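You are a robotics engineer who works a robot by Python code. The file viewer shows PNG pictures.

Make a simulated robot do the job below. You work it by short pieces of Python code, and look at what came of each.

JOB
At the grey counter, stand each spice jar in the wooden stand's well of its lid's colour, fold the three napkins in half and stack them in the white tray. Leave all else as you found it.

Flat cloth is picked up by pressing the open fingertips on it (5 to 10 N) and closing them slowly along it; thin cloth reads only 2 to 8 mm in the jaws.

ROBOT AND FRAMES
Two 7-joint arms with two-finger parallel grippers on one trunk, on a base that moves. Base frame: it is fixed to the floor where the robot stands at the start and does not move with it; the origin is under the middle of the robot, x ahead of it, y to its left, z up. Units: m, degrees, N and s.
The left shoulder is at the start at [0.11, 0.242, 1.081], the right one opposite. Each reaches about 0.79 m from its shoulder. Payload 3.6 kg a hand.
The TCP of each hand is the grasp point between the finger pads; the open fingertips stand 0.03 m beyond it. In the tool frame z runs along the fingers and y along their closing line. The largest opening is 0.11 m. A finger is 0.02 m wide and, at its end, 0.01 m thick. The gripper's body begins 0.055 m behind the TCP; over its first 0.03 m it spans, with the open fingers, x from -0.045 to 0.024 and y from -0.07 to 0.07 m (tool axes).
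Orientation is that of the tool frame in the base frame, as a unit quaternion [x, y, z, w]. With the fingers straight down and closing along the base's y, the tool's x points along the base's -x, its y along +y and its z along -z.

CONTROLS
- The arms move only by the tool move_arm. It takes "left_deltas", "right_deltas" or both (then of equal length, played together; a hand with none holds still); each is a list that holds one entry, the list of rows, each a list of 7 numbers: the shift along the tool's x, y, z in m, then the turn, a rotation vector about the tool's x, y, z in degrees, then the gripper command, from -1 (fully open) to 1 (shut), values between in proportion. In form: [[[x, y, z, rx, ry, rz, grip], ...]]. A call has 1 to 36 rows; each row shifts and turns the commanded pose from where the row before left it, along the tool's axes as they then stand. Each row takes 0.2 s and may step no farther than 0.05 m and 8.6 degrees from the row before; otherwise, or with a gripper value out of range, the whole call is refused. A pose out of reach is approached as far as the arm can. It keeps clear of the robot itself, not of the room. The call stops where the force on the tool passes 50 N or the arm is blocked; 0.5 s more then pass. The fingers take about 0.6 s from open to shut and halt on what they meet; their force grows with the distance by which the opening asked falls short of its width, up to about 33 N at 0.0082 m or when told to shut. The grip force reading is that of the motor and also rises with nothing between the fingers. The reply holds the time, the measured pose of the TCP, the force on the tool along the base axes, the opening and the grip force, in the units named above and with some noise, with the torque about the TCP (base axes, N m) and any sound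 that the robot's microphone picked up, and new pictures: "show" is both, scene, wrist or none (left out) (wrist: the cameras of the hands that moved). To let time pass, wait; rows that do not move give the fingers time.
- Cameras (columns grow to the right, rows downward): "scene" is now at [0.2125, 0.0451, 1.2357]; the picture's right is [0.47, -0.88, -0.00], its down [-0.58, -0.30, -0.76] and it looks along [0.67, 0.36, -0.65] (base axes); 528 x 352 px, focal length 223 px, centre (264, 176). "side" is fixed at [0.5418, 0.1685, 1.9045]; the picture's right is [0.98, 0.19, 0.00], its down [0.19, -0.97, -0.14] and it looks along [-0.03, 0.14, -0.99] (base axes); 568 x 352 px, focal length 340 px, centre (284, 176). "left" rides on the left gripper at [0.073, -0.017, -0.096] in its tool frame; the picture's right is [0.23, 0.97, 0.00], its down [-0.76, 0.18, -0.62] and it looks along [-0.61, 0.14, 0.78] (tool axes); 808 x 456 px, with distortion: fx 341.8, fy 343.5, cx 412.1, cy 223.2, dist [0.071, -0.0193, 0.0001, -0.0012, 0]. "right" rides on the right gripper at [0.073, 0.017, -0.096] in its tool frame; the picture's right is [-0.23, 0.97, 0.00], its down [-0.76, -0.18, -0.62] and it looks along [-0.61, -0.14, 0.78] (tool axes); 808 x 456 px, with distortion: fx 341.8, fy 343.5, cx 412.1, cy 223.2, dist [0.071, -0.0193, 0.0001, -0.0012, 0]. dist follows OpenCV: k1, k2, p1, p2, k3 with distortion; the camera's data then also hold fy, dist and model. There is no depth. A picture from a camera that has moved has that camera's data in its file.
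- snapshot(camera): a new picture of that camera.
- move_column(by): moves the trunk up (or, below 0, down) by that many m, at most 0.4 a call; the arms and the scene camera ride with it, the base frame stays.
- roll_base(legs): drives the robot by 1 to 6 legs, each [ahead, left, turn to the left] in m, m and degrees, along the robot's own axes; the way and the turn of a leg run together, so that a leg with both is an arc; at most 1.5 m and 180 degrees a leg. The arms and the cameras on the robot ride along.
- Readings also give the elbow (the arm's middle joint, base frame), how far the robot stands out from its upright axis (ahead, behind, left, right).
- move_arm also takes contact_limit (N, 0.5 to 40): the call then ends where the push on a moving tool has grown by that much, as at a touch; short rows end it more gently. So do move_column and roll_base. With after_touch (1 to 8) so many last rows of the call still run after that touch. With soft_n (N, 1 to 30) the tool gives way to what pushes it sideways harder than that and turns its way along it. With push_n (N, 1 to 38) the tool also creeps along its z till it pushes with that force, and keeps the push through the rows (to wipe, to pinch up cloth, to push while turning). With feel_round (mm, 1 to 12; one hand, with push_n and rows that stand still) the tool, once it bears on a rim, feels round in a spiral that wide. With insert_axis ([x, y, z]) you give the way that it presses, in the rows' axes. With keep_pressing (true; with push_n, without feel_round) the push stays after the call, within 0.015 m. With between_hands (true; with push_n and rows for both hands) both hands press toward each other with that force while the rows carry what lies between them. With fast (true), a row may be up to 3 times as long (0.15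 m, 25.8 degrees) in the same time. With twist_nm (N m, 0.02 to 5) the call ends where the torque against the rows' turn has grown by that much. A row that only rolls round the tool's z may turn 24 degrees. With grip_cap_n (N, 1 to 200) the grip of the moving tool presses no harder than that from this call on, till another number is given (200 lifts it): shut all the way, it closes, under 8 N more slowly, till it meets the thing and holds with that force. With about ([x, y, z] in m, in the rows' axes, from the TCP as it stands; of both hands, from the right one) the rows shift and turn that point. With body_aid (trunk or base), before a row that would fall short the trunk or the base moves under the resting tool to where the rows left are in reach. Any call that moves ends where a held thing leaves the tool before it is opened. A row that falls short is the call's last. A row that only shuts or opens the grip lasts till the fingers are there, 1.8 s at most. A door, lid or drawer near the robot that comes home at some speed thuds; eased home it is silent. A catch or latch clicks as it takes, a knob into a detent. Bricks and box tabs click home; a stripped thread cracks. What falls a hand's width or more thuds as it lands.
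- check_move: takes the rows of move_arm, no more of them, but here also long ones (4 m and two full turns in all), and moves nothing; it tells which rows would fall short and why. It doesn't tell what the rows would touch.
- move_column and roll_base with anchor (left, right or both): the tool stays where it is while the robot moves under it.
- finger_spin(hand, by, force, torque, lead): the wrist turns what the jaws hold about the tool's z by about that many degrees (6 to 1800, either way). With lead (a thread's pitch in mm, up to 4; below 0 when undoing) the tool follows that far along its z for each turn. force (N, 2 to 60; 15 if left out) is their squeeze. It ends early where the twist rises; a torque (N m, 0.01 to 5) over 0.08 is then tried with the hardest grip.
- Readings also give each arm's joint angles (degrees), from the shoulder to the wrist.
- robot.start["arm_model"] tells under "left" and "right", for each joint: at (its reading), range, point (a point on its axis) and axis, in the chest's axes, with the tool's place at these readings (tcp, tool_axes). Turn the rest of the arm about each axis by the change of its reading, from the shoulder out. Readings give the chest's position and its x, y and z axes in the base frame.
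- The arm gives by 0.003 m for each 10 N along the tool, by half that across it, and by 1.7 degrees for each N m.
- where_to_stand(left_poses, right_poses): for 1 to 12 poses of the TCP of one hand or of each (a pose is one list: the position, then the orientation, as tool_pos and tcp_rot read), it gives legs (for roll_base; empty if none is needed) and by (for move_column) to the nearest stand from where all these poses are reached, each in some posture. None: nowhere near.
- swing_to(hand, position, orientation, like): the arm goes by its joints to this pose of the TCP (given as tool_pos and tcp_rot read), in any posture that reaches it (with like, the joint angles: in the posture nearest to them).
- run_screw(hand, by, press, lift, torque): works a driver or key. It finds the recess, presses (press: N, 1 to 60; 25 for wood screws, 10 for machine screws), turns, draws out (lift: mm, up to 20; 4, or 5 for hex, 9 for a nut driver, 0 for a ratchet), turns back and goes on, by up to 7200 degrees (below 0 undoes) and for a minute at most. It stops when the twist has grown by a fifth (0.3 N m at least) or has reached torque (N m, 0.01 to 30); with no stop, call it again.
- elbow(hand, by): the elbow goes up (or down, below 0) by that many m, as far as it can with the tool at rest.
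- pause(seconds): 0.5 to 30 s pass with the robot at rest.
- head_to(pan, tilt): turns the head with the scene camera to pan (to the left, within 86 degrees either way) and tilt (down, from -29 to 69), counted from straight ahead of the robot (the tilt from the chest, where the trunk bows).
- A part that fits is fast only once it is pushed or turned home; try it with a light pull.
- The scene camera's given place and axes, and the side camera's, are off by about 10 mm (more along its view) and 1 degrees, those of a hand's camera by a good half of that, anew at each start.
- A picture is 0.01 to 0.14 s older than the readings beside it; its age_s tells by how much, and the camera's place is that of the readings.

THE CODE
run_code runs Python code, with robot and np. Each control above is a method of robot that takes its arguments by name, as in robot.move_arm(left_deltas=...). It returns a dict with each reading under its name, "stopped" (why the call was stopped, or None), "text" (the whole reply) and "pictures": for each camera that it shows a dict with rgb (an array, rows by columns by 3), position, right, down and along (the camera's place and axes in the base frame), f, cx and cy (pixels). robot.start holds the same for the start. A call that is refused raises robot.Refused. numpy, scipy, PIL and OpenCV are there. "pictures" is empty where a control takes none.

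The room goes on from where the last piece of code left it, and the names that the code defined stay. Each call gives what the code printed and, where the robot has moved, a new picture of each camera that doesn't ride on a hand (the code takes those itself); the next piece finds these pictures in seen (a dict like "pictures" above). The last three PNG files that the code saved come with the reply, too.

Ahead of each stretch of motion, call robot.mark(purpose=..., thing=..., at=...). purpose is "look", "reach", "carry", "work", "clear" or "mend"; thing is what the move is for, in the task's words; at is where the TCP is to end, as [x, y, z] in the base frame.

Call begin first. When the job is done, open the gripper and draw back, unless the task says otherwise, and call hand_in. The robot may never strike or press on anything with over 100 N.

Request:
begin()

```text
The code runs in /workdir/runs/start0.
time: 0.0
left_tool_pos: [0.3874, 0.4418, 1.0155]
left_tcp_rot: [0.002, 1.0, -0.003, -0.002]
left_contact_force: [0.0, 0.0, 0.0]
left_wrist_torque: [0.0, 0.0, 0.0]
left_finger_gap: 0.11
left_gripper_force: 0.1
left_joint angles: [65.9, 87.0, -25.2, 116.8, 164.0, -151.3, 93.8]
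left_elbow: [0.1491, 0.5528, 1.0838]
right_tool_pos: [0.547, -0.382, 0.9672]
right_tcp_rot: [0.001, 1.0, -0.002, 0.0]
right_contact_force: [0.0, 0.0, 0.0]
right_wrist_torque: [0.0, 0.0, 0.0]
right_finger_gap: 0.11
right_gripper_force: 0.1
right_joint angles: [103.6, 59.8, -74.7, 90.4, 137.7, -132.0, 78.8]
right_elbow: [0.291, -0.4968, 1.0861]
trunk travel left (down, up): [-0.199, 0.564]
robot x, y, heading: [0.0027, 0.0005, 0.4]
stands out: [0.6, 0.32, 0.62, 0.56]
chest position: [0.0916, 0.0001, 1.086]
chest axes: [[0.9676, 0.0, -0.2527], [0.0, 1.0, 0.0], [0.2527, 0.0, 0.9676]]
head pan, tilt: [27.9, 40.6]
at 0 s; pictures: scene, side
```

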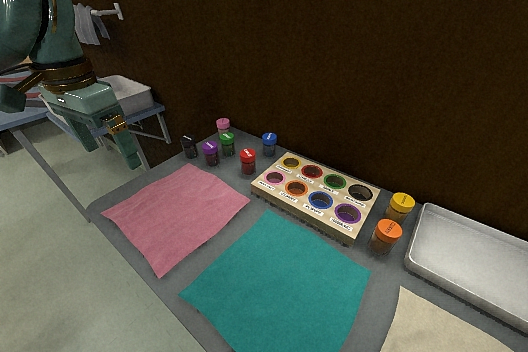

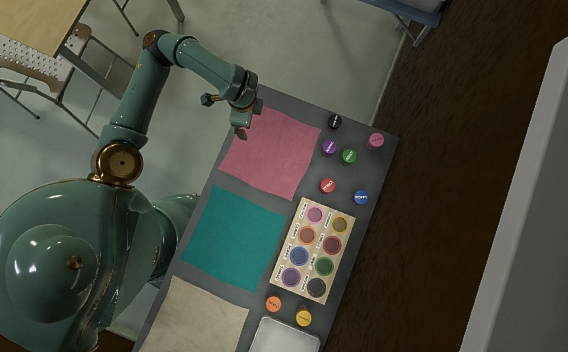

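```python
import os, json
from PIL import Image
print(os.getcwd())
for k,v in robot.start.items():
    if k=='pictures':
        for c,p in v.items():
            print(c,{kk:(vv if kk!='rgb' else vv.shape) for kk,vv in p.items()})
    elif k!='text': print(k,v)
print([m for m in dir(robot) if not m.startswith('_')])
def save(p,name,s=1,crop=None):
    im=Image.fromarray(np.asarray(p['rgb']).astype(np.uint8))
    if crop: im=im.crop(crop)
    if s!=1: im=im.resize((int(im.width*s),int(im.height*s)),Image.LANCZOS)
    im.save(name)
P=robot.start['pictures']
save(P['scene'],'scene0.png',3)
save(P['side'],'side0.png',3)
```

```text
/workdir/runs/start0
stopped None
time 0.0
left_tool_pos [0.3874, 0.4418, 1.0155]
left_tcp_rot [0.002, 1.0, -0.003, -0.002]
left_contact_force [0.0, 0.0, 0.0]
left_wrist_torque [0.0, 0.0, 0.0]
left_finger_gap 0.11
left_gripper_force 0.1
left_joint angles [65.9, 87.0, -25.2, 116.8, 164.0, -151.3, 93.8]
left_elbow [0.1491, 0.5528, 1.0838]
right_tool_pos [0.547, -0.382, 0.9672]
right_tcp_rot [0.001, 1.0, -0.002, 0.0]
right_contact_force [0.0, 0.0, 0.0]
right_wrist_torque [0.0, 0.0, 0.0]
right_finger_gap 0.11
right_gripper_force 0.1
right_joint angles [103.6, 59.8, -74.7, 90.4, 137.7, -132.0, 78.8]
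right_elbow [0.291, -0.4968, 1.0861]
trunk travel left (down, up) [-0.199, 0.564]
robot x, y, heading [0.0027, 0.0005, 0.4]
stands out [0.6, 0.32, 0.62, 0.56]
chest position [0.0916, 0.0001, 1.086]
chest axes [[0.9676, 0.0, -0.2527], [0.0, 1.0, 0.0], [0.2527, 0.0, 0.9676]]
head pan, tilt [27.9, 40.6]
scene {'position': array([0.2125, 0.0451, 1.2357]), 'right': array([ 4.686e-01, -8.834e-01, -2.000e-04]), 'down': array([-0.5751, -0.3049, -0.7592]), 'along': array([ 0.6706,  0.3559, -0.6509]), 'f': 223.1, 'cx': 264.0, 'cy': 176.0, 'age_s': 0.038, 'rgb': (352, 528, 3)}
right {'position': array([ 0.4742, -0.3648,  1.063 ]), 'right': array([ 0.2297,  0.9733, -0.0034]), 'down': array([ 0.7621, -0.1777,  0.6225]), 'along': array([ 0.6053, -0.1456, -0.7826]), 'f': 341.8, 'cx': 412.1, 'cy': 223.2, 'fy': 343.5, 'dist': array([ 0.071 , -0.0193,  0.0001, -0.0012,  0.    ]), 'model': 'radial', 'age_s': 0.03, 'rgb': (456, 808, 3)}
left {'position': array([0.3153, 0.4251, 1.1113]), 'right': array([-0.2221,  0.975 , -0.0031]), 'down': array([0.7661, 0.1764, 0.618 ]), 'along': array([ 0.6032,  0.1348, -0.7861]), 'f': 341.8, 'cx': 412.1, 'cy': 223.2, 'fy': 343.5, 'dist': array([ 0.071 , -0.0193,  0.0001, -0.0012,  0.    ]), 'model': 'radial', 'age_s': 0.03, 'rgb': (456, 808, 3)}
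side {'position': array([0.5418, 0.1685, 1.9045]), 'right': array([0.981, 0.194, 0.   ]), 'down': array([ 0.1921, -0.9714, -0.1396]), 'along': array([-0.0271,  0.1369, -0.9902]), 'f': 340.3, 'cx': 284.0, 'cy': 176.0, 'age_s': 0.024, 'rgb': (352, 568, 3)}
arm_model {'left': {'at': [65.89, 86.97, -25.24, 116.79, 163.99, -151.33, 93.84], 'range': [[-66.0, 170.0], [-23.0, 147.0], [-147.0, 147.0], [2.0, 144.0], [-164.0, 164.0], [-164.0, 164.0], [-172.0, 172.0]], 'point': [[0.0193, 0.1736, 0.0002], [0.0193, 0.2417, 0.0002], [0.0238, 0.3351, -0.0019], [0.0564, 0.5526, 0.0125], [0.128, 0.5349, 0.075], [0.2562, 0.4429, 0.1909], [0.2699, 0.4426, 0.1376]], 'axis': [[0.0, -1.0, 0.0], [0.408, 0.0, 0.913], [-0.0482, -0.9986, 0.0215], [0.6506, -0.0477, -0.7579], [-0.6548, 0.4702, -0.5917], [-0.9609, 0.0644, 0.2693], [-0.2487, 0.0054, 0.9686]], 'slides': [False, False, False, False, False, False, False], 'tcp': [0.3035, 0.4418, 0.0069], 'tool_axes': [[-0.9686, 0.0043, -0.2488], [0.0055, 1.0, -0.0042], [0.2487, -0.0054, -0.9686]]}, 'right': {'at': [103.62, 59.85, -74.68, 90.41, 137.75, -132.03, 78.84], 'range': [[-66.0, 170.0], [-23.0, 147.0], [-147.0, 147.0], [2.0, 144.0], [-164.0, 164.0], [-164.0, 164.0], [-172.0, 172.0]], 'point': [[0.0193, -0.1737, 0.0001], [0.0193, -0.2418, 0.0001], [0.065, -0.3227, 0.0112], [0.1934, -0.4974, 0.0504], [0.2764, -0.4773, 0.0956], [0.4222, -0.3812, 0.1843], [0.4361, -0.3814, 0.1311]], 'axis': [[0.0, -1.0, 0.0], [0.2361, 0.0, -0.9717], [0.4881, -0.8647, 0.1185], [-0.4497, -0.1328, 0.8832], [0.7445, 0.4906, 0.4528], [0.9479, -0.171, -0.2687], [0.2527, -0.0039, -0.9675]], 'slides': [False, False, False, False, False, False, False], 'tcp': [0.4702, -0.382, 0.0005], 'tool_axes': [[-0.9675, 0.0017, -0.2527], [0.0026, 1.0, -0.0033], [0.2527, -0.0039, -0.9675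]]}}
['Refused', 'start']
at 0 s; pictures: scene0.png, side0.png
```

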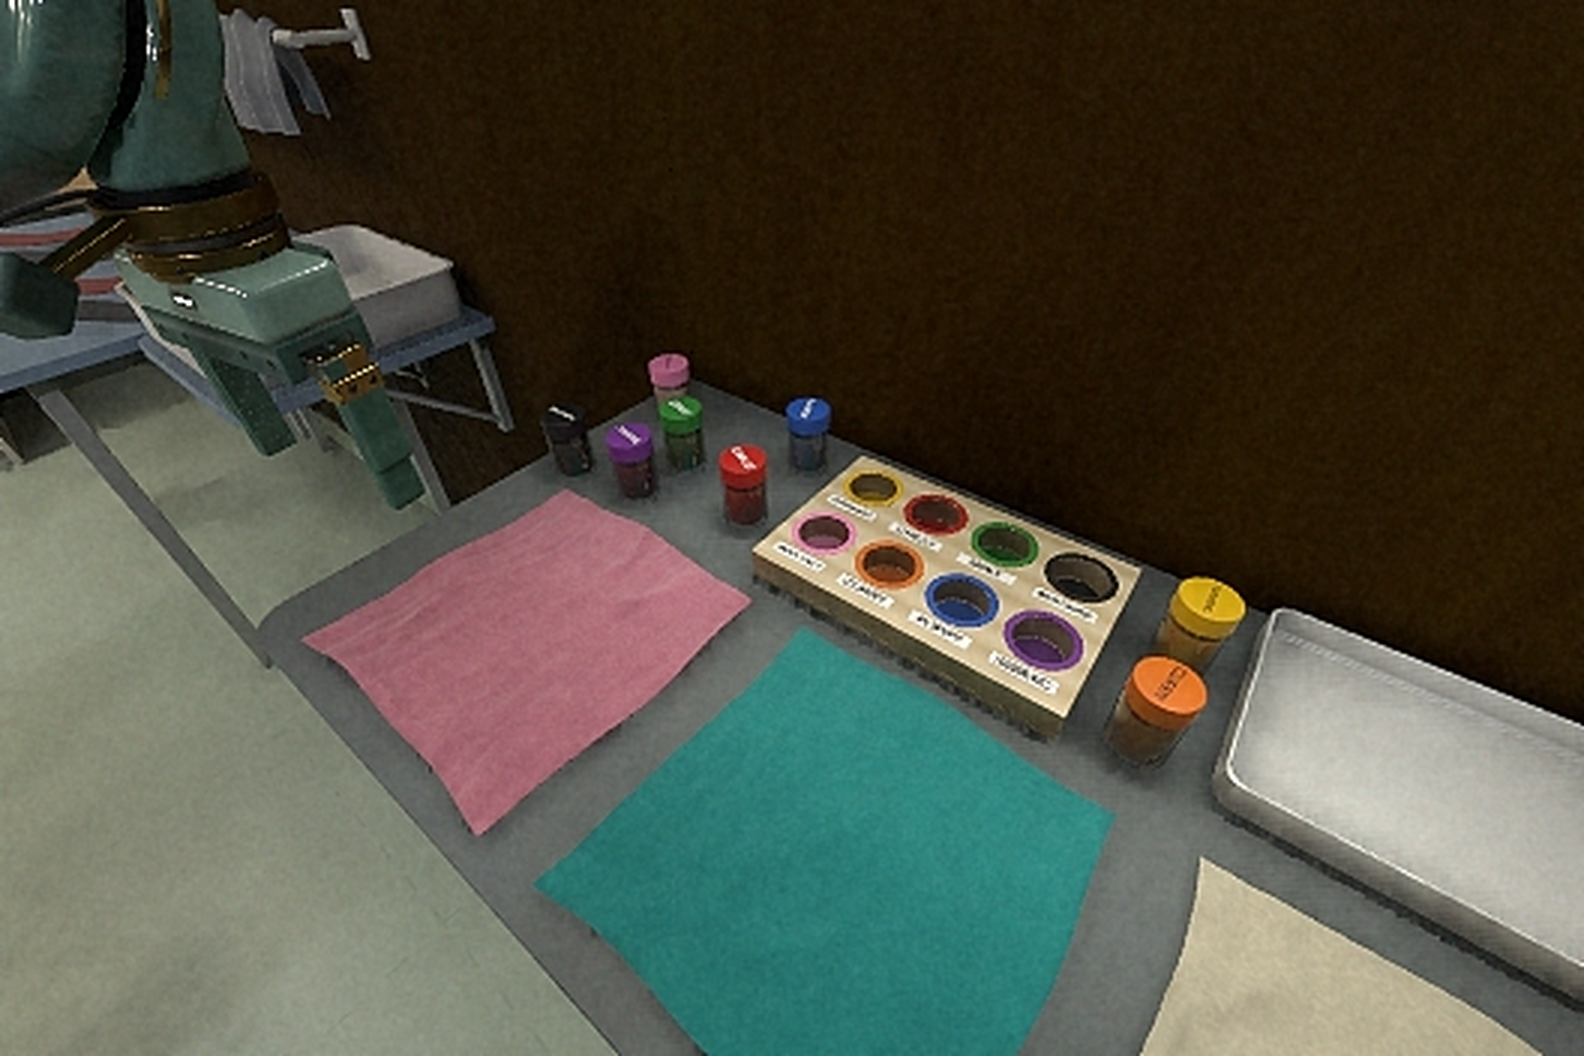

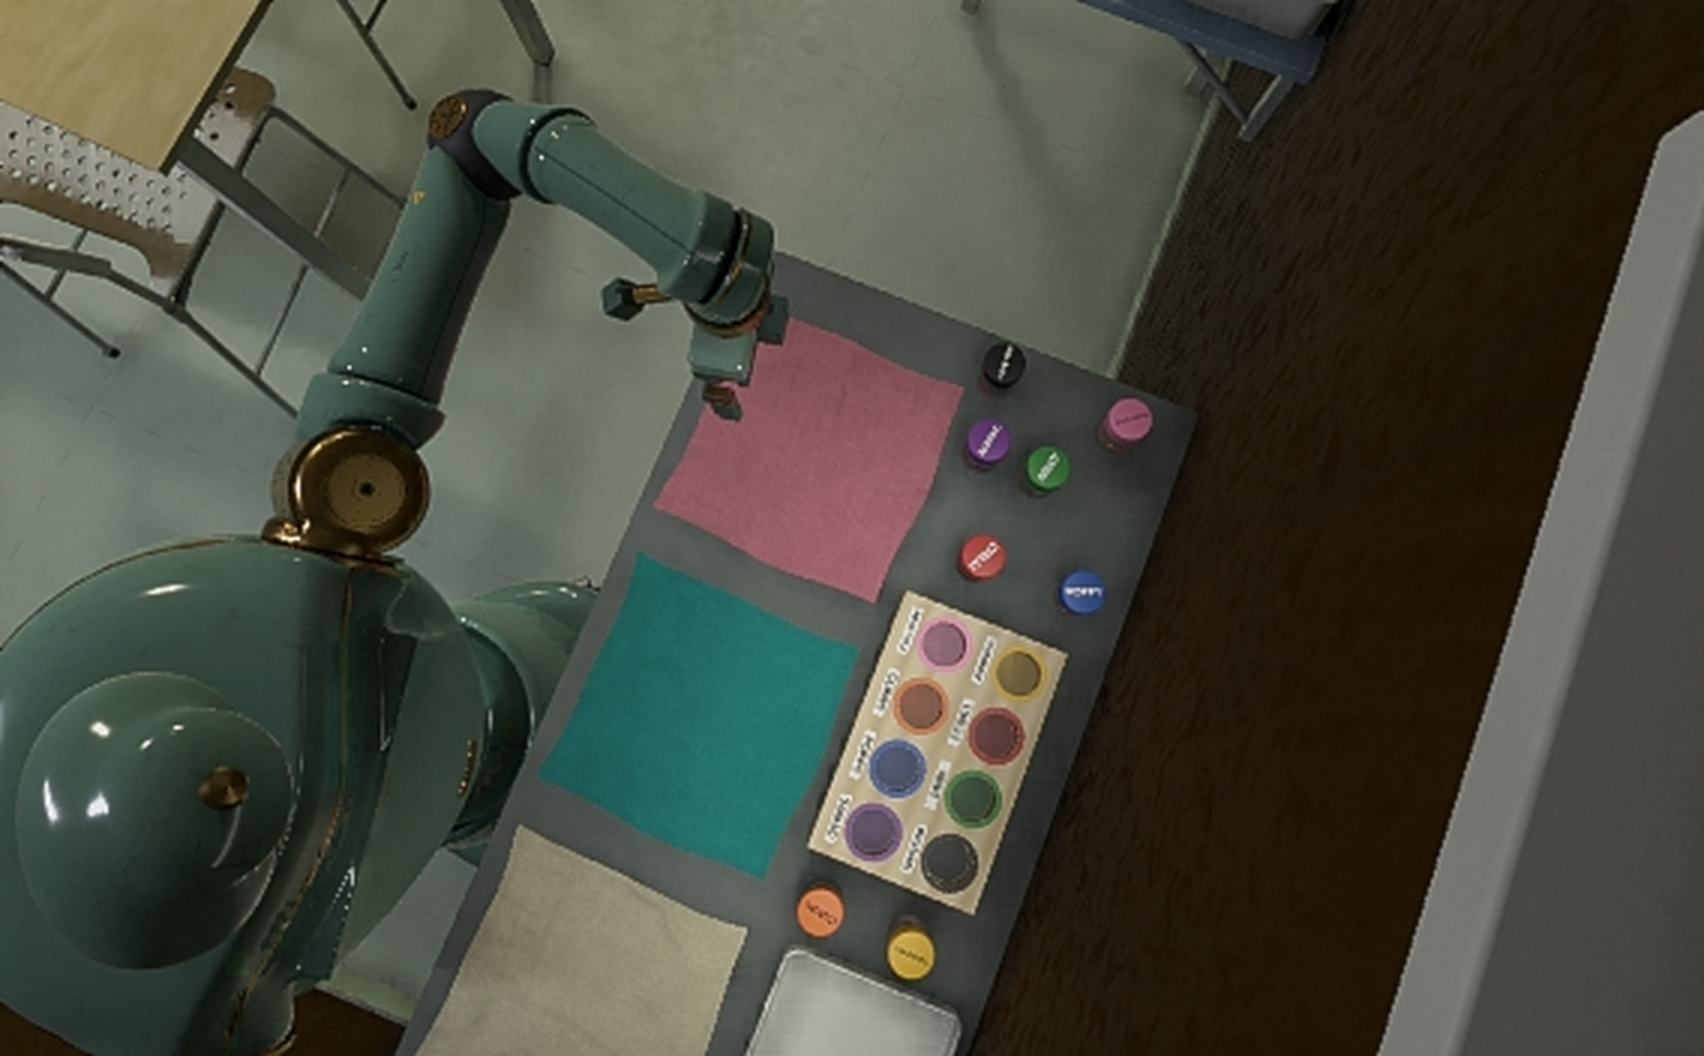

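```python
save(P['left'],'left0.png',2)
save(P['right'],'right0.png',2)
```

```text
at 0 s; pictures: left0.png, right0.png
```

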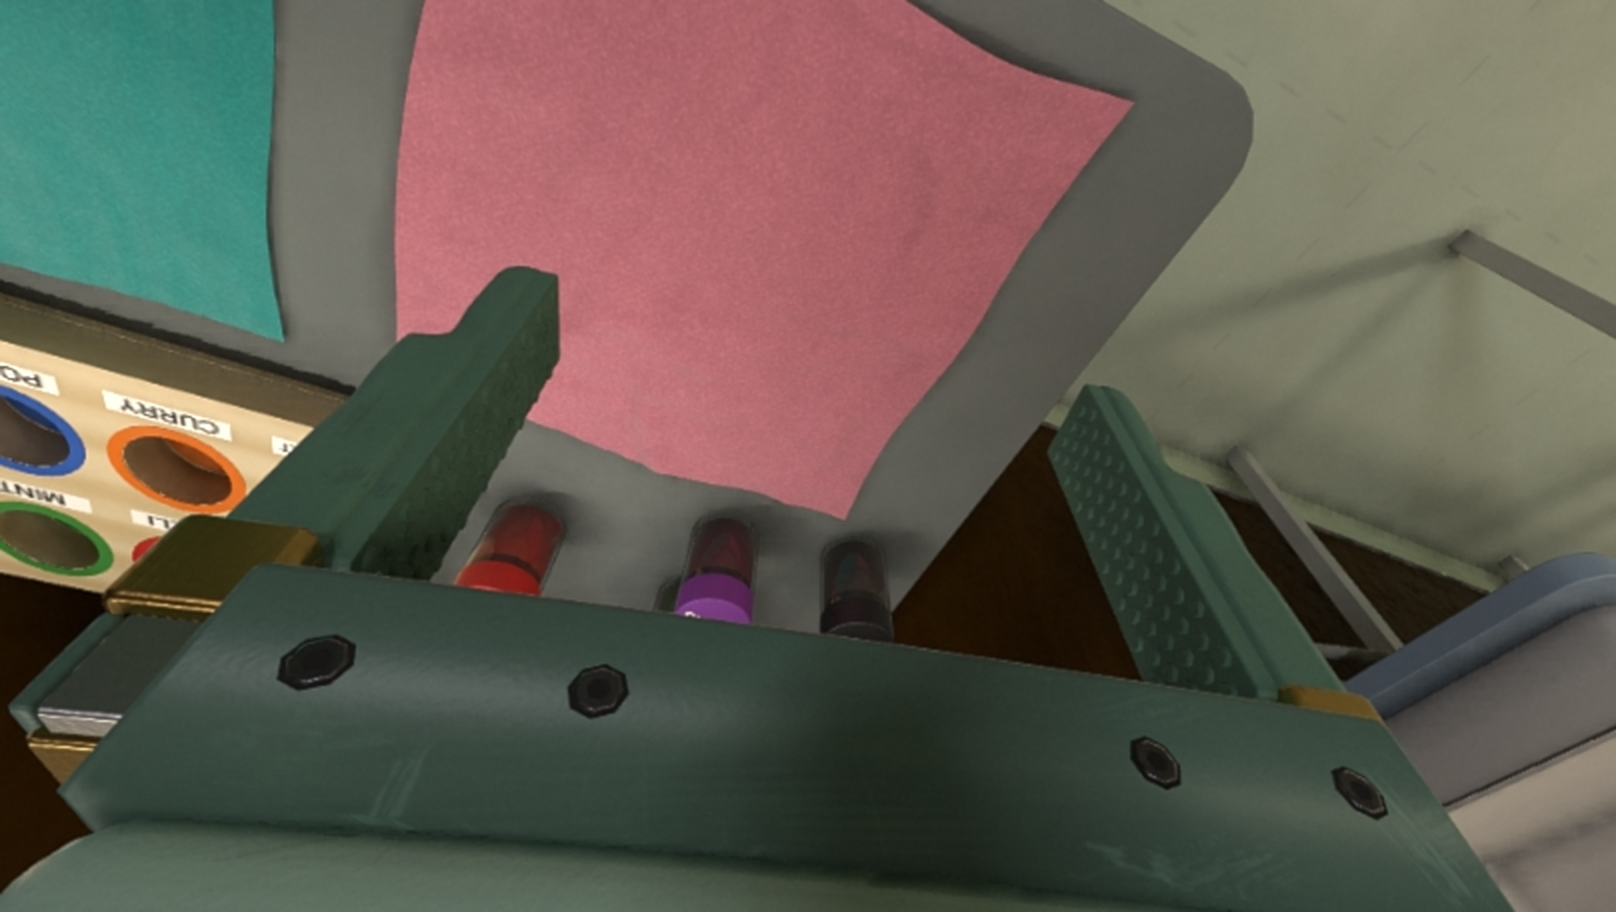

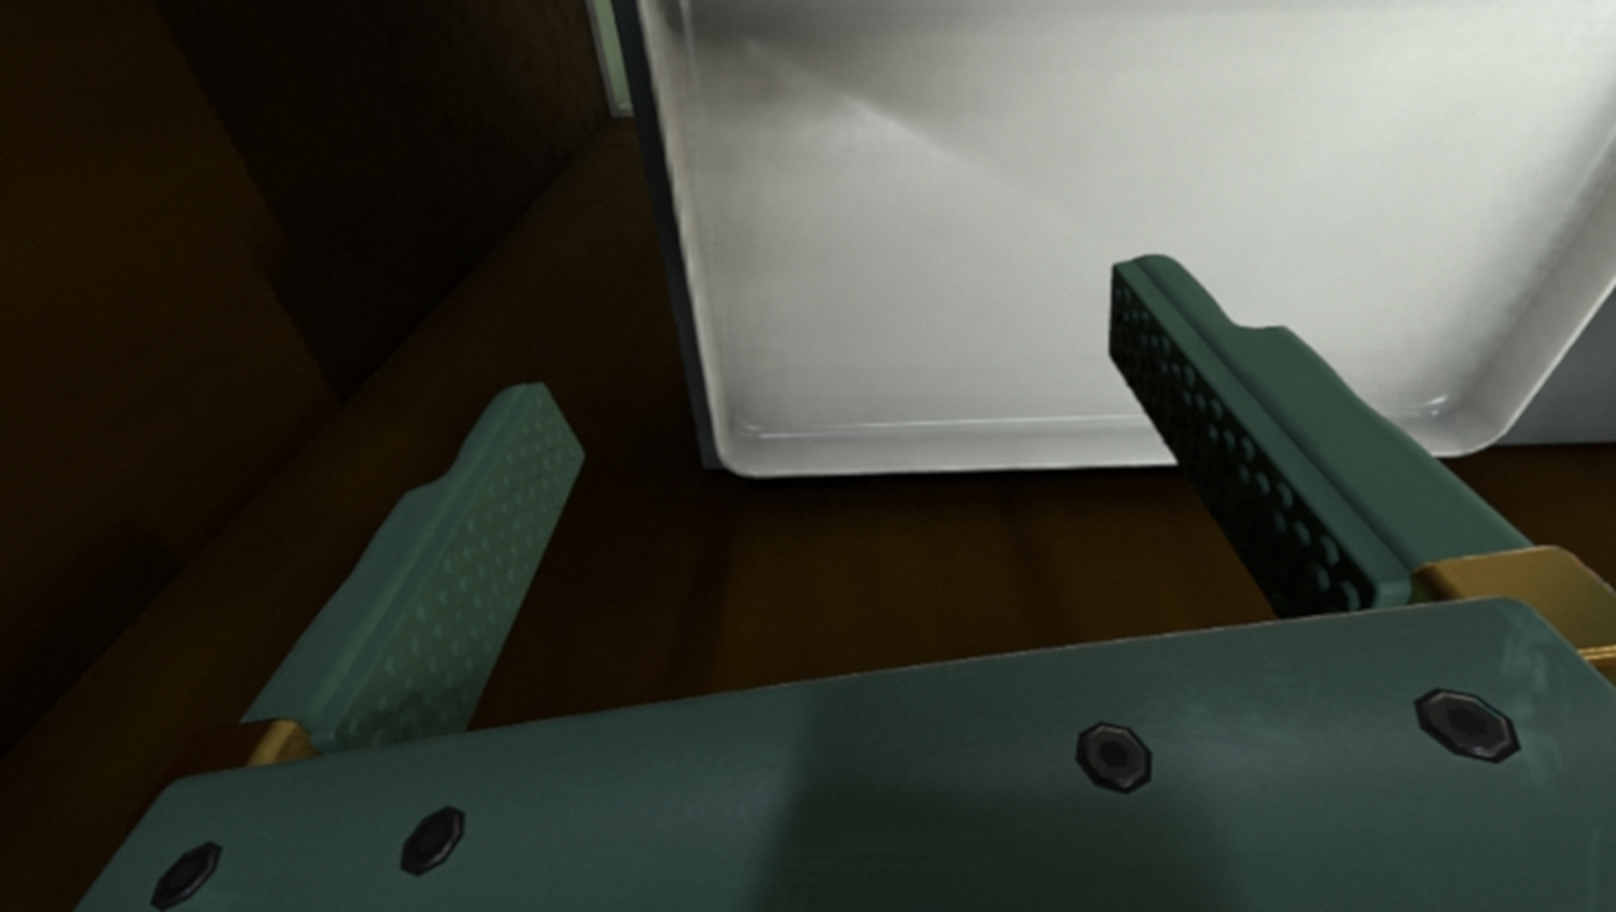

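```python
import cv2
from scipy.spatial.transform import Rotation as Rot
np.set_printoptions(precision=4,suppress=True,linewidth=160)
def ray(p,u,v):
    if 'dist' in p and p['dist'] is not None:
        K=np.array([[p['f'],0,p['cx']],[0,p.get('fy',p['f']),p['cy']],[0,0,1.]])
        x,y=cv2.undistortPointsIter(np.array([[[u,v]]],float),K,np.array(p['dist'],float),None,None,(3,50,1e-9))[0,0]
    else:
        x=(u-p['cx'])/p['f'];y=(v-p['cy'])/p['f']
    d=np.array(p['along'])+x*np.array(p['right'])+y*np.array(p['down'])
    return np.array(p['position'],float),d/np.linalg.norm(d)
def onz(p,u,v,z):
    o,d=ray(p,u,v); return o+d*(z-o[2])/d[2]
def proj(p,X):
    X=np.atleast_2d(X)-np.array(p['position'])
    c=np.stack([X@np.array(p['right']),X@np.array(p['down']),X@np.array(p['along'])],1)
    if 'dist' in p and p['dist'] is not None:
        K=np.array([[p['f'],0,p['cx']],[0,p.get('fy',p['f']),p['cy']],[0,0,1.]])
        return cv2.projectPoints(c,np.zeros(3),np.zeros(3),K,np.array(p['dist'],float))[0][:,0]
    return np.stack([p['cx']+p['f']*c[:,0]/c[:,2],p['cy']+p['f']*c[:,1]/c[:,2]],1)
def tri(obs):
    A=np.zeros((3,3));b=np.zeros(3);rs=[]
    for p,u,v in obs:
        o,d=ray(p,u,v);M=np.eye(3)-np.outer(d,d);A+=M;b+=M@o;rs.append((o,M))
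    X=np.linalg.solve(A,b)
    return X,[float(np.linalg.norm(M@(X-o)).round(4)) for o,M in rs]
sc,sd,L0,R0=P['scene'],P['side'],P['left'],P['right']
pts={
'pink_far_left':[(sc,567/3,489/3),(sd,963/3,388/3),(L0,845/2,519/2)],
'pink_far_right':[(sc,751/3,600/3),(sd,876/3,603/3)],
'pink_near_right':[(sc,478/3,835/3),(sd,654/3,506/3)],
'pink_near_left':[(sc,303/3,639/3),(L0,1134/2,101/2)],
'teal_far_left':[(sc,803/3,627/3),(sd,859/3,648/3),(L0,284/2,341/2)],
'teal_far_right':[(sc,1114/3,817/3),(sd,765/3,879/3)],
'teal_near_left':[(sc,535/3,885/3),(sd,639/3,552/3)],
'beige_far_left':[(sc,1201/3,857/3),(sd,747/3,928/3)],
'w_orange':[(sc,889/3,565/3),(sd,921/3,706/3),(L0,176/2,469/2)],
'w_pink':[(sc,824/3,534/3),(sd,944/3,644/3)],
'w_blue':[(sc,962/3,600/3),(sd,897/3,768/3)],
'w_purple':[(sc,1043/3,640/3),(sd,873/3,832/3)],
'w_yellow':[(sc,873/3,488/3),(sd,1020/3,673/3)],
'w_red':[(sc,936/3,514/3),(sd,996/3,736/3)],
'w_green':[(sc,1005/3,544/3),(sd,973/3,799/3)],
'w_black':[(sc,1081/3,578/3),(sd,949/3,863/3)],
'j_red':[(sc,743/3,460/3),(sd,983/3,555/3)],
'j_blue':[(sc,808/3,409/3),(sd,1082/3,592/3)],
'j_green':[(sc,680/3,408/3),(sd,1047/3,467/3)],
'j_purple':[(sc,629/3,435/3),(sd,988/3,440/3)],
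'j_black':[(sc,563/3,415/3),(sd,1004/3,363/3)],
'j_pink':[(sc,669/3,364/3),(sd,1130/3,418/3)],
'j_orange':[(sc,1168/3,685/3),(sd,820/3,911/3)],
'j_yellow':[(sc,1208/3,600/3),(sd,911/3,956/3)],
}
for k,o in pts.items(): print(k,*tri(o))
```

```text
pink_far_left [0.5953 0.5014 0.8148] [0.0089, 0.0086, 0.0014]
pink_far_right [0.5483 0.2526 0.8168] [0.0091, 0.0091]
pink_near_right [0.2941 0.304  0.8193] [0.0052, 0.0052]
pink_near_left [0.344  0.5556 0.8176] [0.0063, 0.0063]
teal_far_left [0.5434 0.2034 0.8096] [0.0067, 0.0088, 0.0028]
teal_far_right [ 0.4948 -0.0493  0.8105] [0.0071, 0.0071]
teal_near_left [0.289  0.2526 0.8164] [0.0051, 0.0051]
beige_far_left [ 0.4878 -0.0983  0.8182] [0.0071, 0.0071]
w_orange [0.616  0.1571 0.8382] [0.0087, 0.0092, 0.0032]
w_pink [0.626  0.2227 0.8436] [0.0085, 0.0085]
w_blue [0.6035 0.0903 0.8446] [0.0079, 0.0079]
w_purple [0.5925 0.0239 0.8437] [0.008, 0.008]
w_yellow [0.7082 0.2094 0.8444] [0.0091, 0.0091]
w_red [0.6955 0.1422 0.8468] [0.0089, 0.0089]
w_green [0.6845 0.0761 0.8461] [0.0086, 0.0086]
w_black [0.673  0.01   0.8451] [0.0085, 0.0085]
j_red [0.6445 0.3159 0.8819] [0.0084, 0.0084]
j_blue [0.7474 0.2994 0.8863] [0.0099, 0.0099]
j_green [0.6911 0.4174 0.8844] [0.0095, 0.0095]
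j_purple [0.6272 0.4328 0.8838] [0.0088, 0.0088]
j_black [0.6285 0.517  0.8816] [0.0094, 0.0094]
j_pink [0.7659 0.4849 0.8837] [0.0098, 0.0098]
j_orange [ 0.556  -0.0533  0.8806] [0.0074, 0.0074]
j_yellow [ 0.6495 -0.0742  0.8818] [0.0097, 0.0097]
at 0 s; pictures: none, as the robot has not moved
```

```python
def avg(cam,n=6):
    ps=[robot.snapshot(camera=cam)['pictures'][cam] for i in range(n)]
    p=dict(ps[-1]); p['rgb']=np.mean([np.asarray(q['rgb'],float) for q in ps],0)
    for k in ['position','right','down','along']: p[k]=np.mean([q[k] for q in ps],0)
    return p
sc=avg('scene');sd=avg('side');L0=avg('left',3);R0=avg('right',3)
def toolR(yaw=0,tilt=0,roll=0):
    # yaw about base z; tilt: fingers lean forward (away from the robot); roll: fingers lean to the left
    R0_=np.array([[-1,0,0],[0,1,0],[0,0,-1.]])
    return Rot.from_euler('z',yaw,degrees=True).as_matrix()@Rot.from_euler('y',-tilt,degrees=True).as_matrix()@Rot.from_euler('x',roll,degrees=True).as_matrix()@R0_
def pose(p,R): return [float(x) for x in p]+[float(x) for x in Rot.from_matrix(R).as_quat()]
print(toolR(0,20)[:,2], toolR(0,0,20)[:,2])
for tilt in (0,15,25):
    lp=[pose([0.766,0.485,0.89],toolR(-9,tilt)),pose([0.63,0.517,0.89],toolR(-9,tilt)),pose([0.673,0.01,0.9],toolR(-9,tilt)),pose([0.673,0.01,0.96],toolR(-9,tilt)),pose([0.59,0.024,0.9],toolR(-9,tilt))]
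    rp=[pose([0.65,-0.074,0.89],toolR(-9,tilt)),pose([0.708,0.21,0.9],toolR(-9,tilt))]
    print(tilt,robot.where_to_stand(left_poses=lp)['text'])
    print(tilt,robot.where_to_stand(left_poses=lp,right_poses=rp)['text'])
save(sd,'a.png',6,(250,95,410,345))
save(sc,'b.png',6,(170,105,430,265))
for u,v in [(1195,410),(970,1056),(780,255),(400,1056),(560,680)]:
    print(u,v,onz(sd,u/3,v/3,0.815))
```

```text
[ 0.342   0.     -0.9397] [ 0.      0.342  -0.9397]
0 legs: [[0.15, 0.15, 0.0], [0.0, 0.0, -30.0]]
by: 0.1
0 legs: None
by: None
15 legs: [[0.15, 0.075, 0.0], [0.0, 0.0, -15.0]]
by: 0.1
15 legs: [[0.15, 0.15, 0.0]]
by: 0.1
25 legs: [[0.15, 0.075, 0.0], [0.0, 0.0, -15.0]]
by: 0.1
25 legs: [[0.15, 0.15, 0.0]]
by: 0.1
1195 410 [0.8553 0.5201 0.815 ]
970 1056 [ 0.7322 -0.1833  0.815 ]
780 255 [0.373  0.6064 0.815 ]
400 1056 [ 0.1705 -0.2944  0.815 ]
560 680 [0.241  0.1004 0.815 ]
at 0 s; pictures: scene, side, a.png, b.png
```

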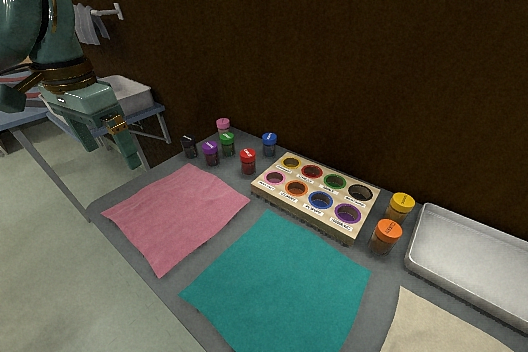

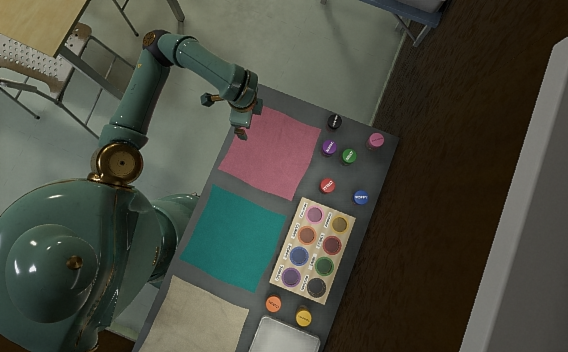

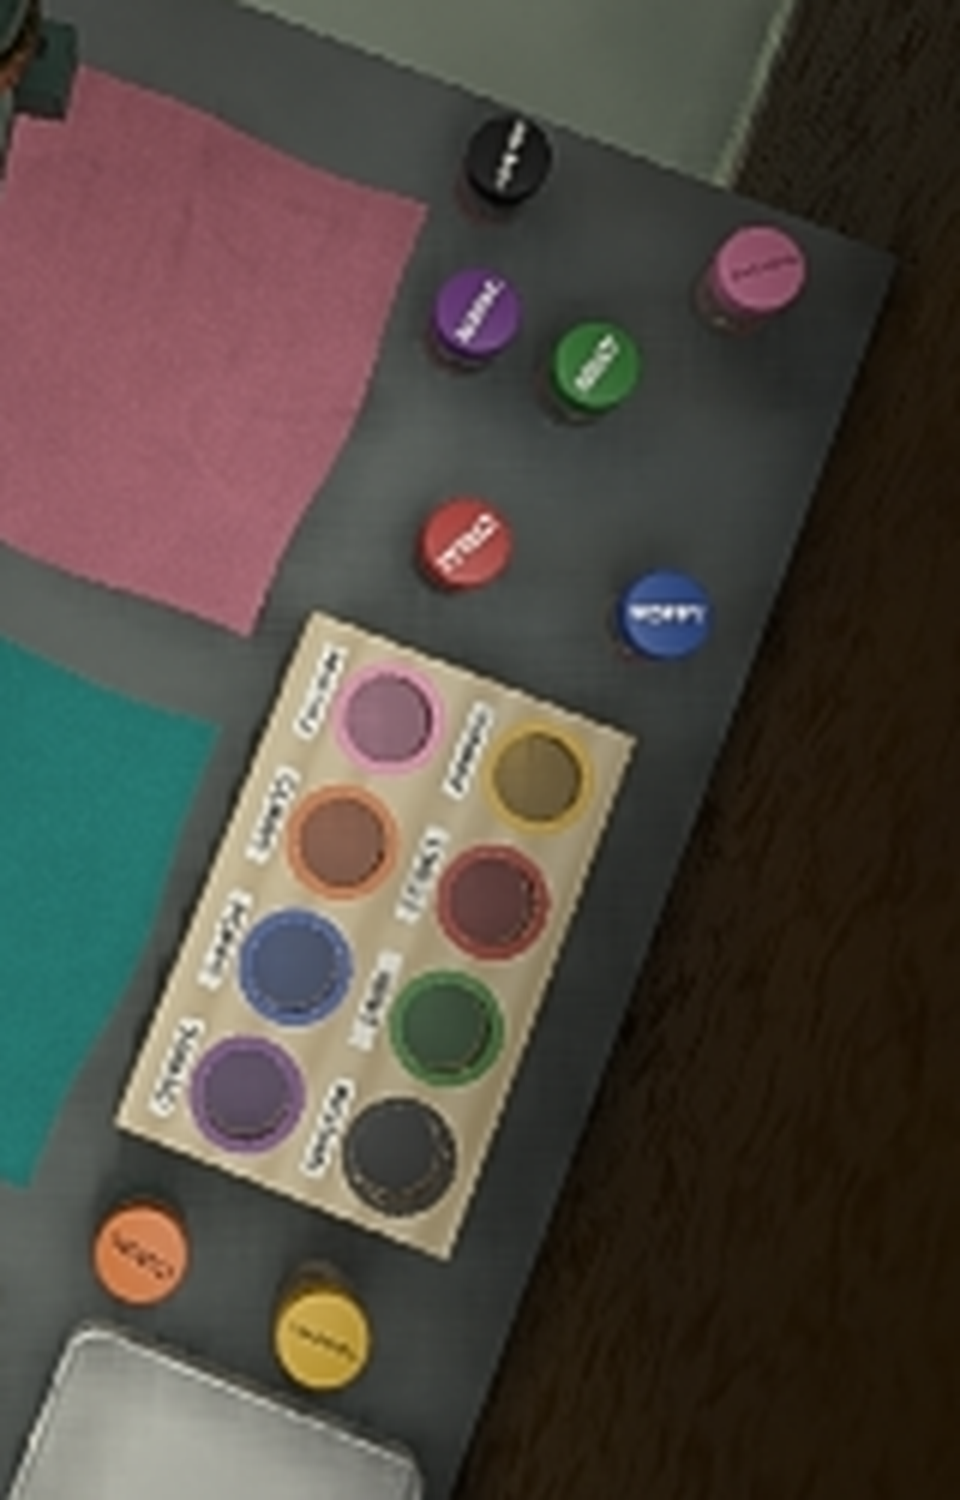

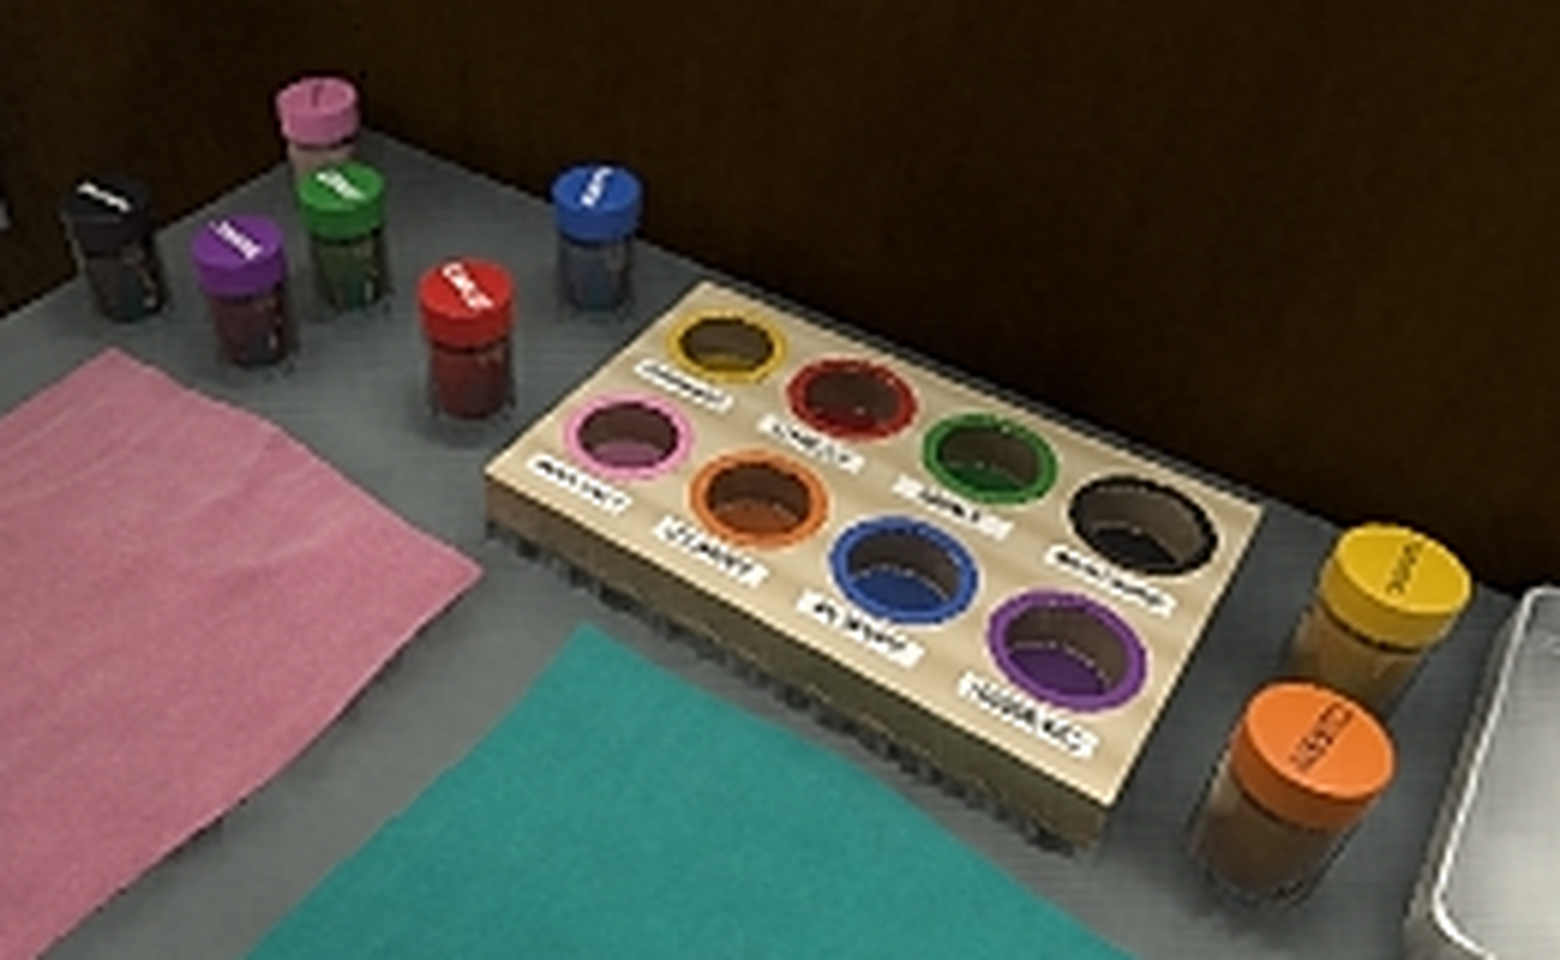

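```python
robot.mark(purpose='look',thing='white tray and third napkin',at=robot.start['right_tool_pos'])
r=robot.head_to(pan=-22,tilt=48)
print(r['text'])
sc2=avg('scene')
save(sc2,'a.png',3)
for z in (0.3,0.6,0.7,0.8,0.9,1.0,1.1):
    print(z,onz(sd,468/3,760/3,z),onz(sd,530/3,720/3,z),onz(sd,595/3,585/3,z))
```

```text
time: 1.6
left_tool_pos: [0.3874, 0.4418, 1.0155]
left_tcp_rot: [0.002, 1.0, -0.003, -0.002]
left_contact_force: [-0.1, 0.1, -0.2]
left_wrist_torque: [-0.01, -0.01, 0.0]
left_finger_gap: 0.11
left_gripper_force: 0.0
left_joint angles: [65.9, 87.0, -25.2, 116.8, 164.0, -151.3, 93.8]
left_elbow: [0.1491, 0.5528, 1.0838]
right_tool_pos: [0.547, -0.382, 0.9672]
right_tcp_rot: [0.001, 1.0, -0.002, 0.0]
right_contact_force: [-0.1, 0.0, 0.0]
right_wrist_torque: [0.0, -0.01, 0.0]
right_finger_gap: 0.11
right_gripper_force: 0.1
right_joint angles: [103.6, 59.9, -74.7, 90.4, 137.7, -132.0, 78.8]
right_elbow: [0.291, -0.4968, 1.0861]
trunk travel left (down, up): [-0.199, 0.564]
robot x, y, heading: [0.0027, 0.0005, 0.4]
stands out: [0.6, 0.32, 0.62, 0.56]
chest position: [0.0916, 0.0001, 1.086]
chest axes: [[0.9676, 0.0, -0.2527], [0.0, 1.0, 0.0], [0.2527, 0.0, 0.9676]]
head pan, tilt: [-22.1, 48.1]
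0.3 [-0.0116 -0.0777  0.3   ] [ 0.0676 -0.0004  0.3   ] [0.1184 0.2229 0.3   ]
0.6 [ 0.0919 -0.0317  0.6   ] [0.1563 0.0312 0.6   ] [0.1976 0.2127 0.6   ]
0.7 [ 0.1264 -0.0163  0.7   ] [0.1858 0.0417 0.7   ] [0.224  0.2093 0.7   ]
0.8 [ 0.1609 -0.001   0.8   ] [0.2154 0.0523 0.8   ] [0.2504 0.2059 0.8   ]
0.9 [0.1954 0.0144 0.9   ] [0.2449 0.0628 0.9   ] [0.2768 0.2025 0.9   ]
1.0 [0.2299 0.0297 1.    ] [0.2745 0.0733 1.    ] [0.3031 0.1992 1.    ]
1.1 [0.2643 0.045  1.1   ] [0.3041 0.0838 1.1   ] [0.3295 0.1958 1.1   ]
at 2 s; pictures: scene, side, a.png
```

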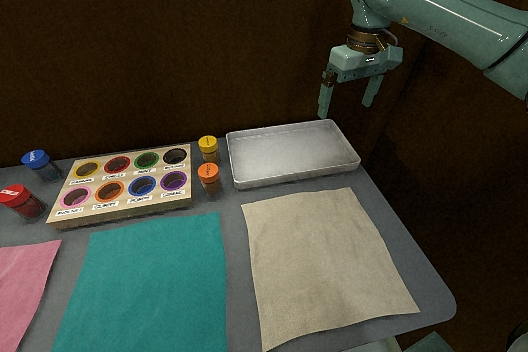

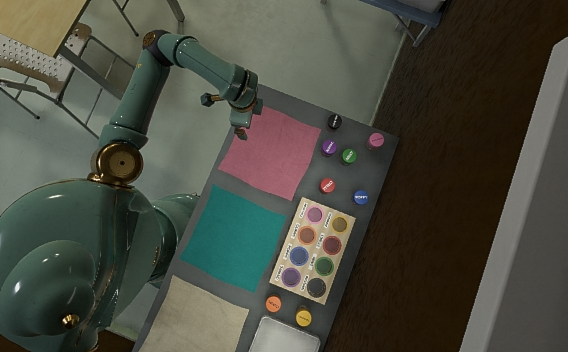

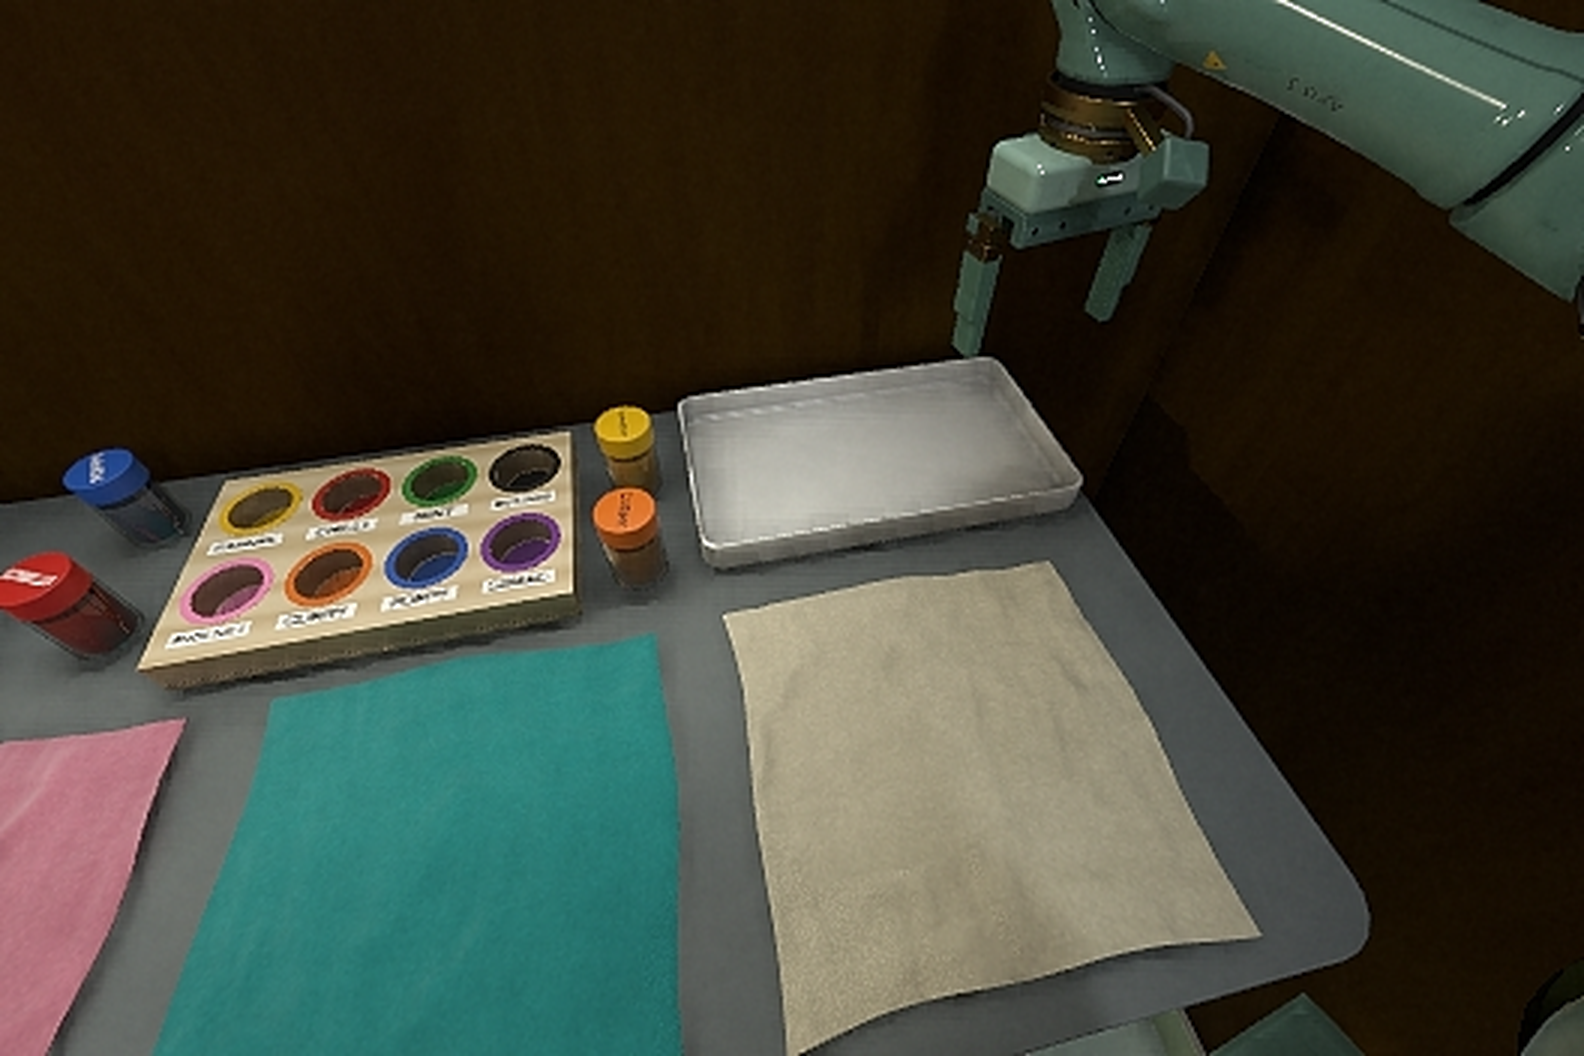

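```python
TH=np.radians(-10)
U=np.array([np.cos(TH),np.sin(TH),0]);V=np.array([-np.sin(TH),np.cos(TH),0]);Z=np.array([0,0,1.])
def uv(X): X=np.asarray(X); return np.array([X@U,X@V,X[2]])
def xy(u,v,z): return u*U+v*V+z*Z
print('side wall floor',uv(onz(sd,335/3,990/3,0.0)),uv(onz(sd,335/3,990/3,0.08)),uv(onz(sd,400/3,1018/3,0.0)))
print('wall floor corner R0',uv(onz(R0,612/2,117/2,0.0)),uv(onz(R0,612/2,117/2,0.08)))
print('back wall floor',uv(onz(sd,1130/3,340/3,0.0)),uv(onz(sd,1130/3,340/3,0.08)))
for u,v in [(1280,120),(1150,390),(1090,490)]:
    o,d=ray(sc2,u/3,v/3); t=(0.755-o@U)/(d@U); print('corner',uv(o+t*d))
for u,v in [(1660,145),(1380,1056)]:
    o,d=ray(sd,u/3,v/3); t=(0.755-o@U)/(d@U); print('grey',uv(o+t*d))
for n,(u,v) in dict(tfl=(680,400),tfr=(992,355),tnr=(1085,482),tnl=(705,553)).items(): print(n,uv(onz(sc2,u/3,v/3,0.84)))
for n,(u,v) in dict(bfl=(722,614),bfr=(1051,562),bnr=(1260,937),bnl=(787,1058),c=(1370,920),c2=(1100,520),c3=(1200,1003)).items(): print(n,uv(onz(sc2,u/3,v/3,0.815)))
save(sc2,'a.png',7,(0,120,230,250))
save(sd,'b.png',6,(100,170,360,352))
```

```text
side wall floor [-0.1478 -0.5911  0.    ] [-0.1204 -0.5553  0.08  ] [-0.0208 -0.5921  0.    ]
wall floor corner R0 [ 0.765  -0.5951  0.    ] [ 0.7473 -0.5711  0.08  ]
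back wall floor [0.7759 1.047  0.    ] [0.7645 1.0139 0.08  ]
corner [ 0.755  -0.5411  1.0301]
corner [ 0.755  -0.542   0.7478]
corner [ 0.755  -0.5235  0.5865]
grey [0.755  0.6055 1.4795]
grey [0.755  0.1948 1.4727]
tfl [ 0.7274 -0.0003  0.84  ]
tfr [ 0.7353 -0.3136  0.84  ]
tnr [ 0.5486 -0.3145  0.84  ]
tnl [ 0.5384 -0.      0.84  ]
bfl [ 0.4989 -0.0052  0.815 ]
bfr [ 0.4937 -0.2646  0.815 ]
bnr [ 0.2346 -0.2548  0.815 ]
bnl [0.2378 0.0005 0.815 ]
c [ 0.2292 -0.318   0.815 ]
c2 [ 0.5265 -0.325   0.815 ]
c3 [ 0.2157 -0.2063  0.815 ]
at 2 s; pictures: a.png, b.png
```

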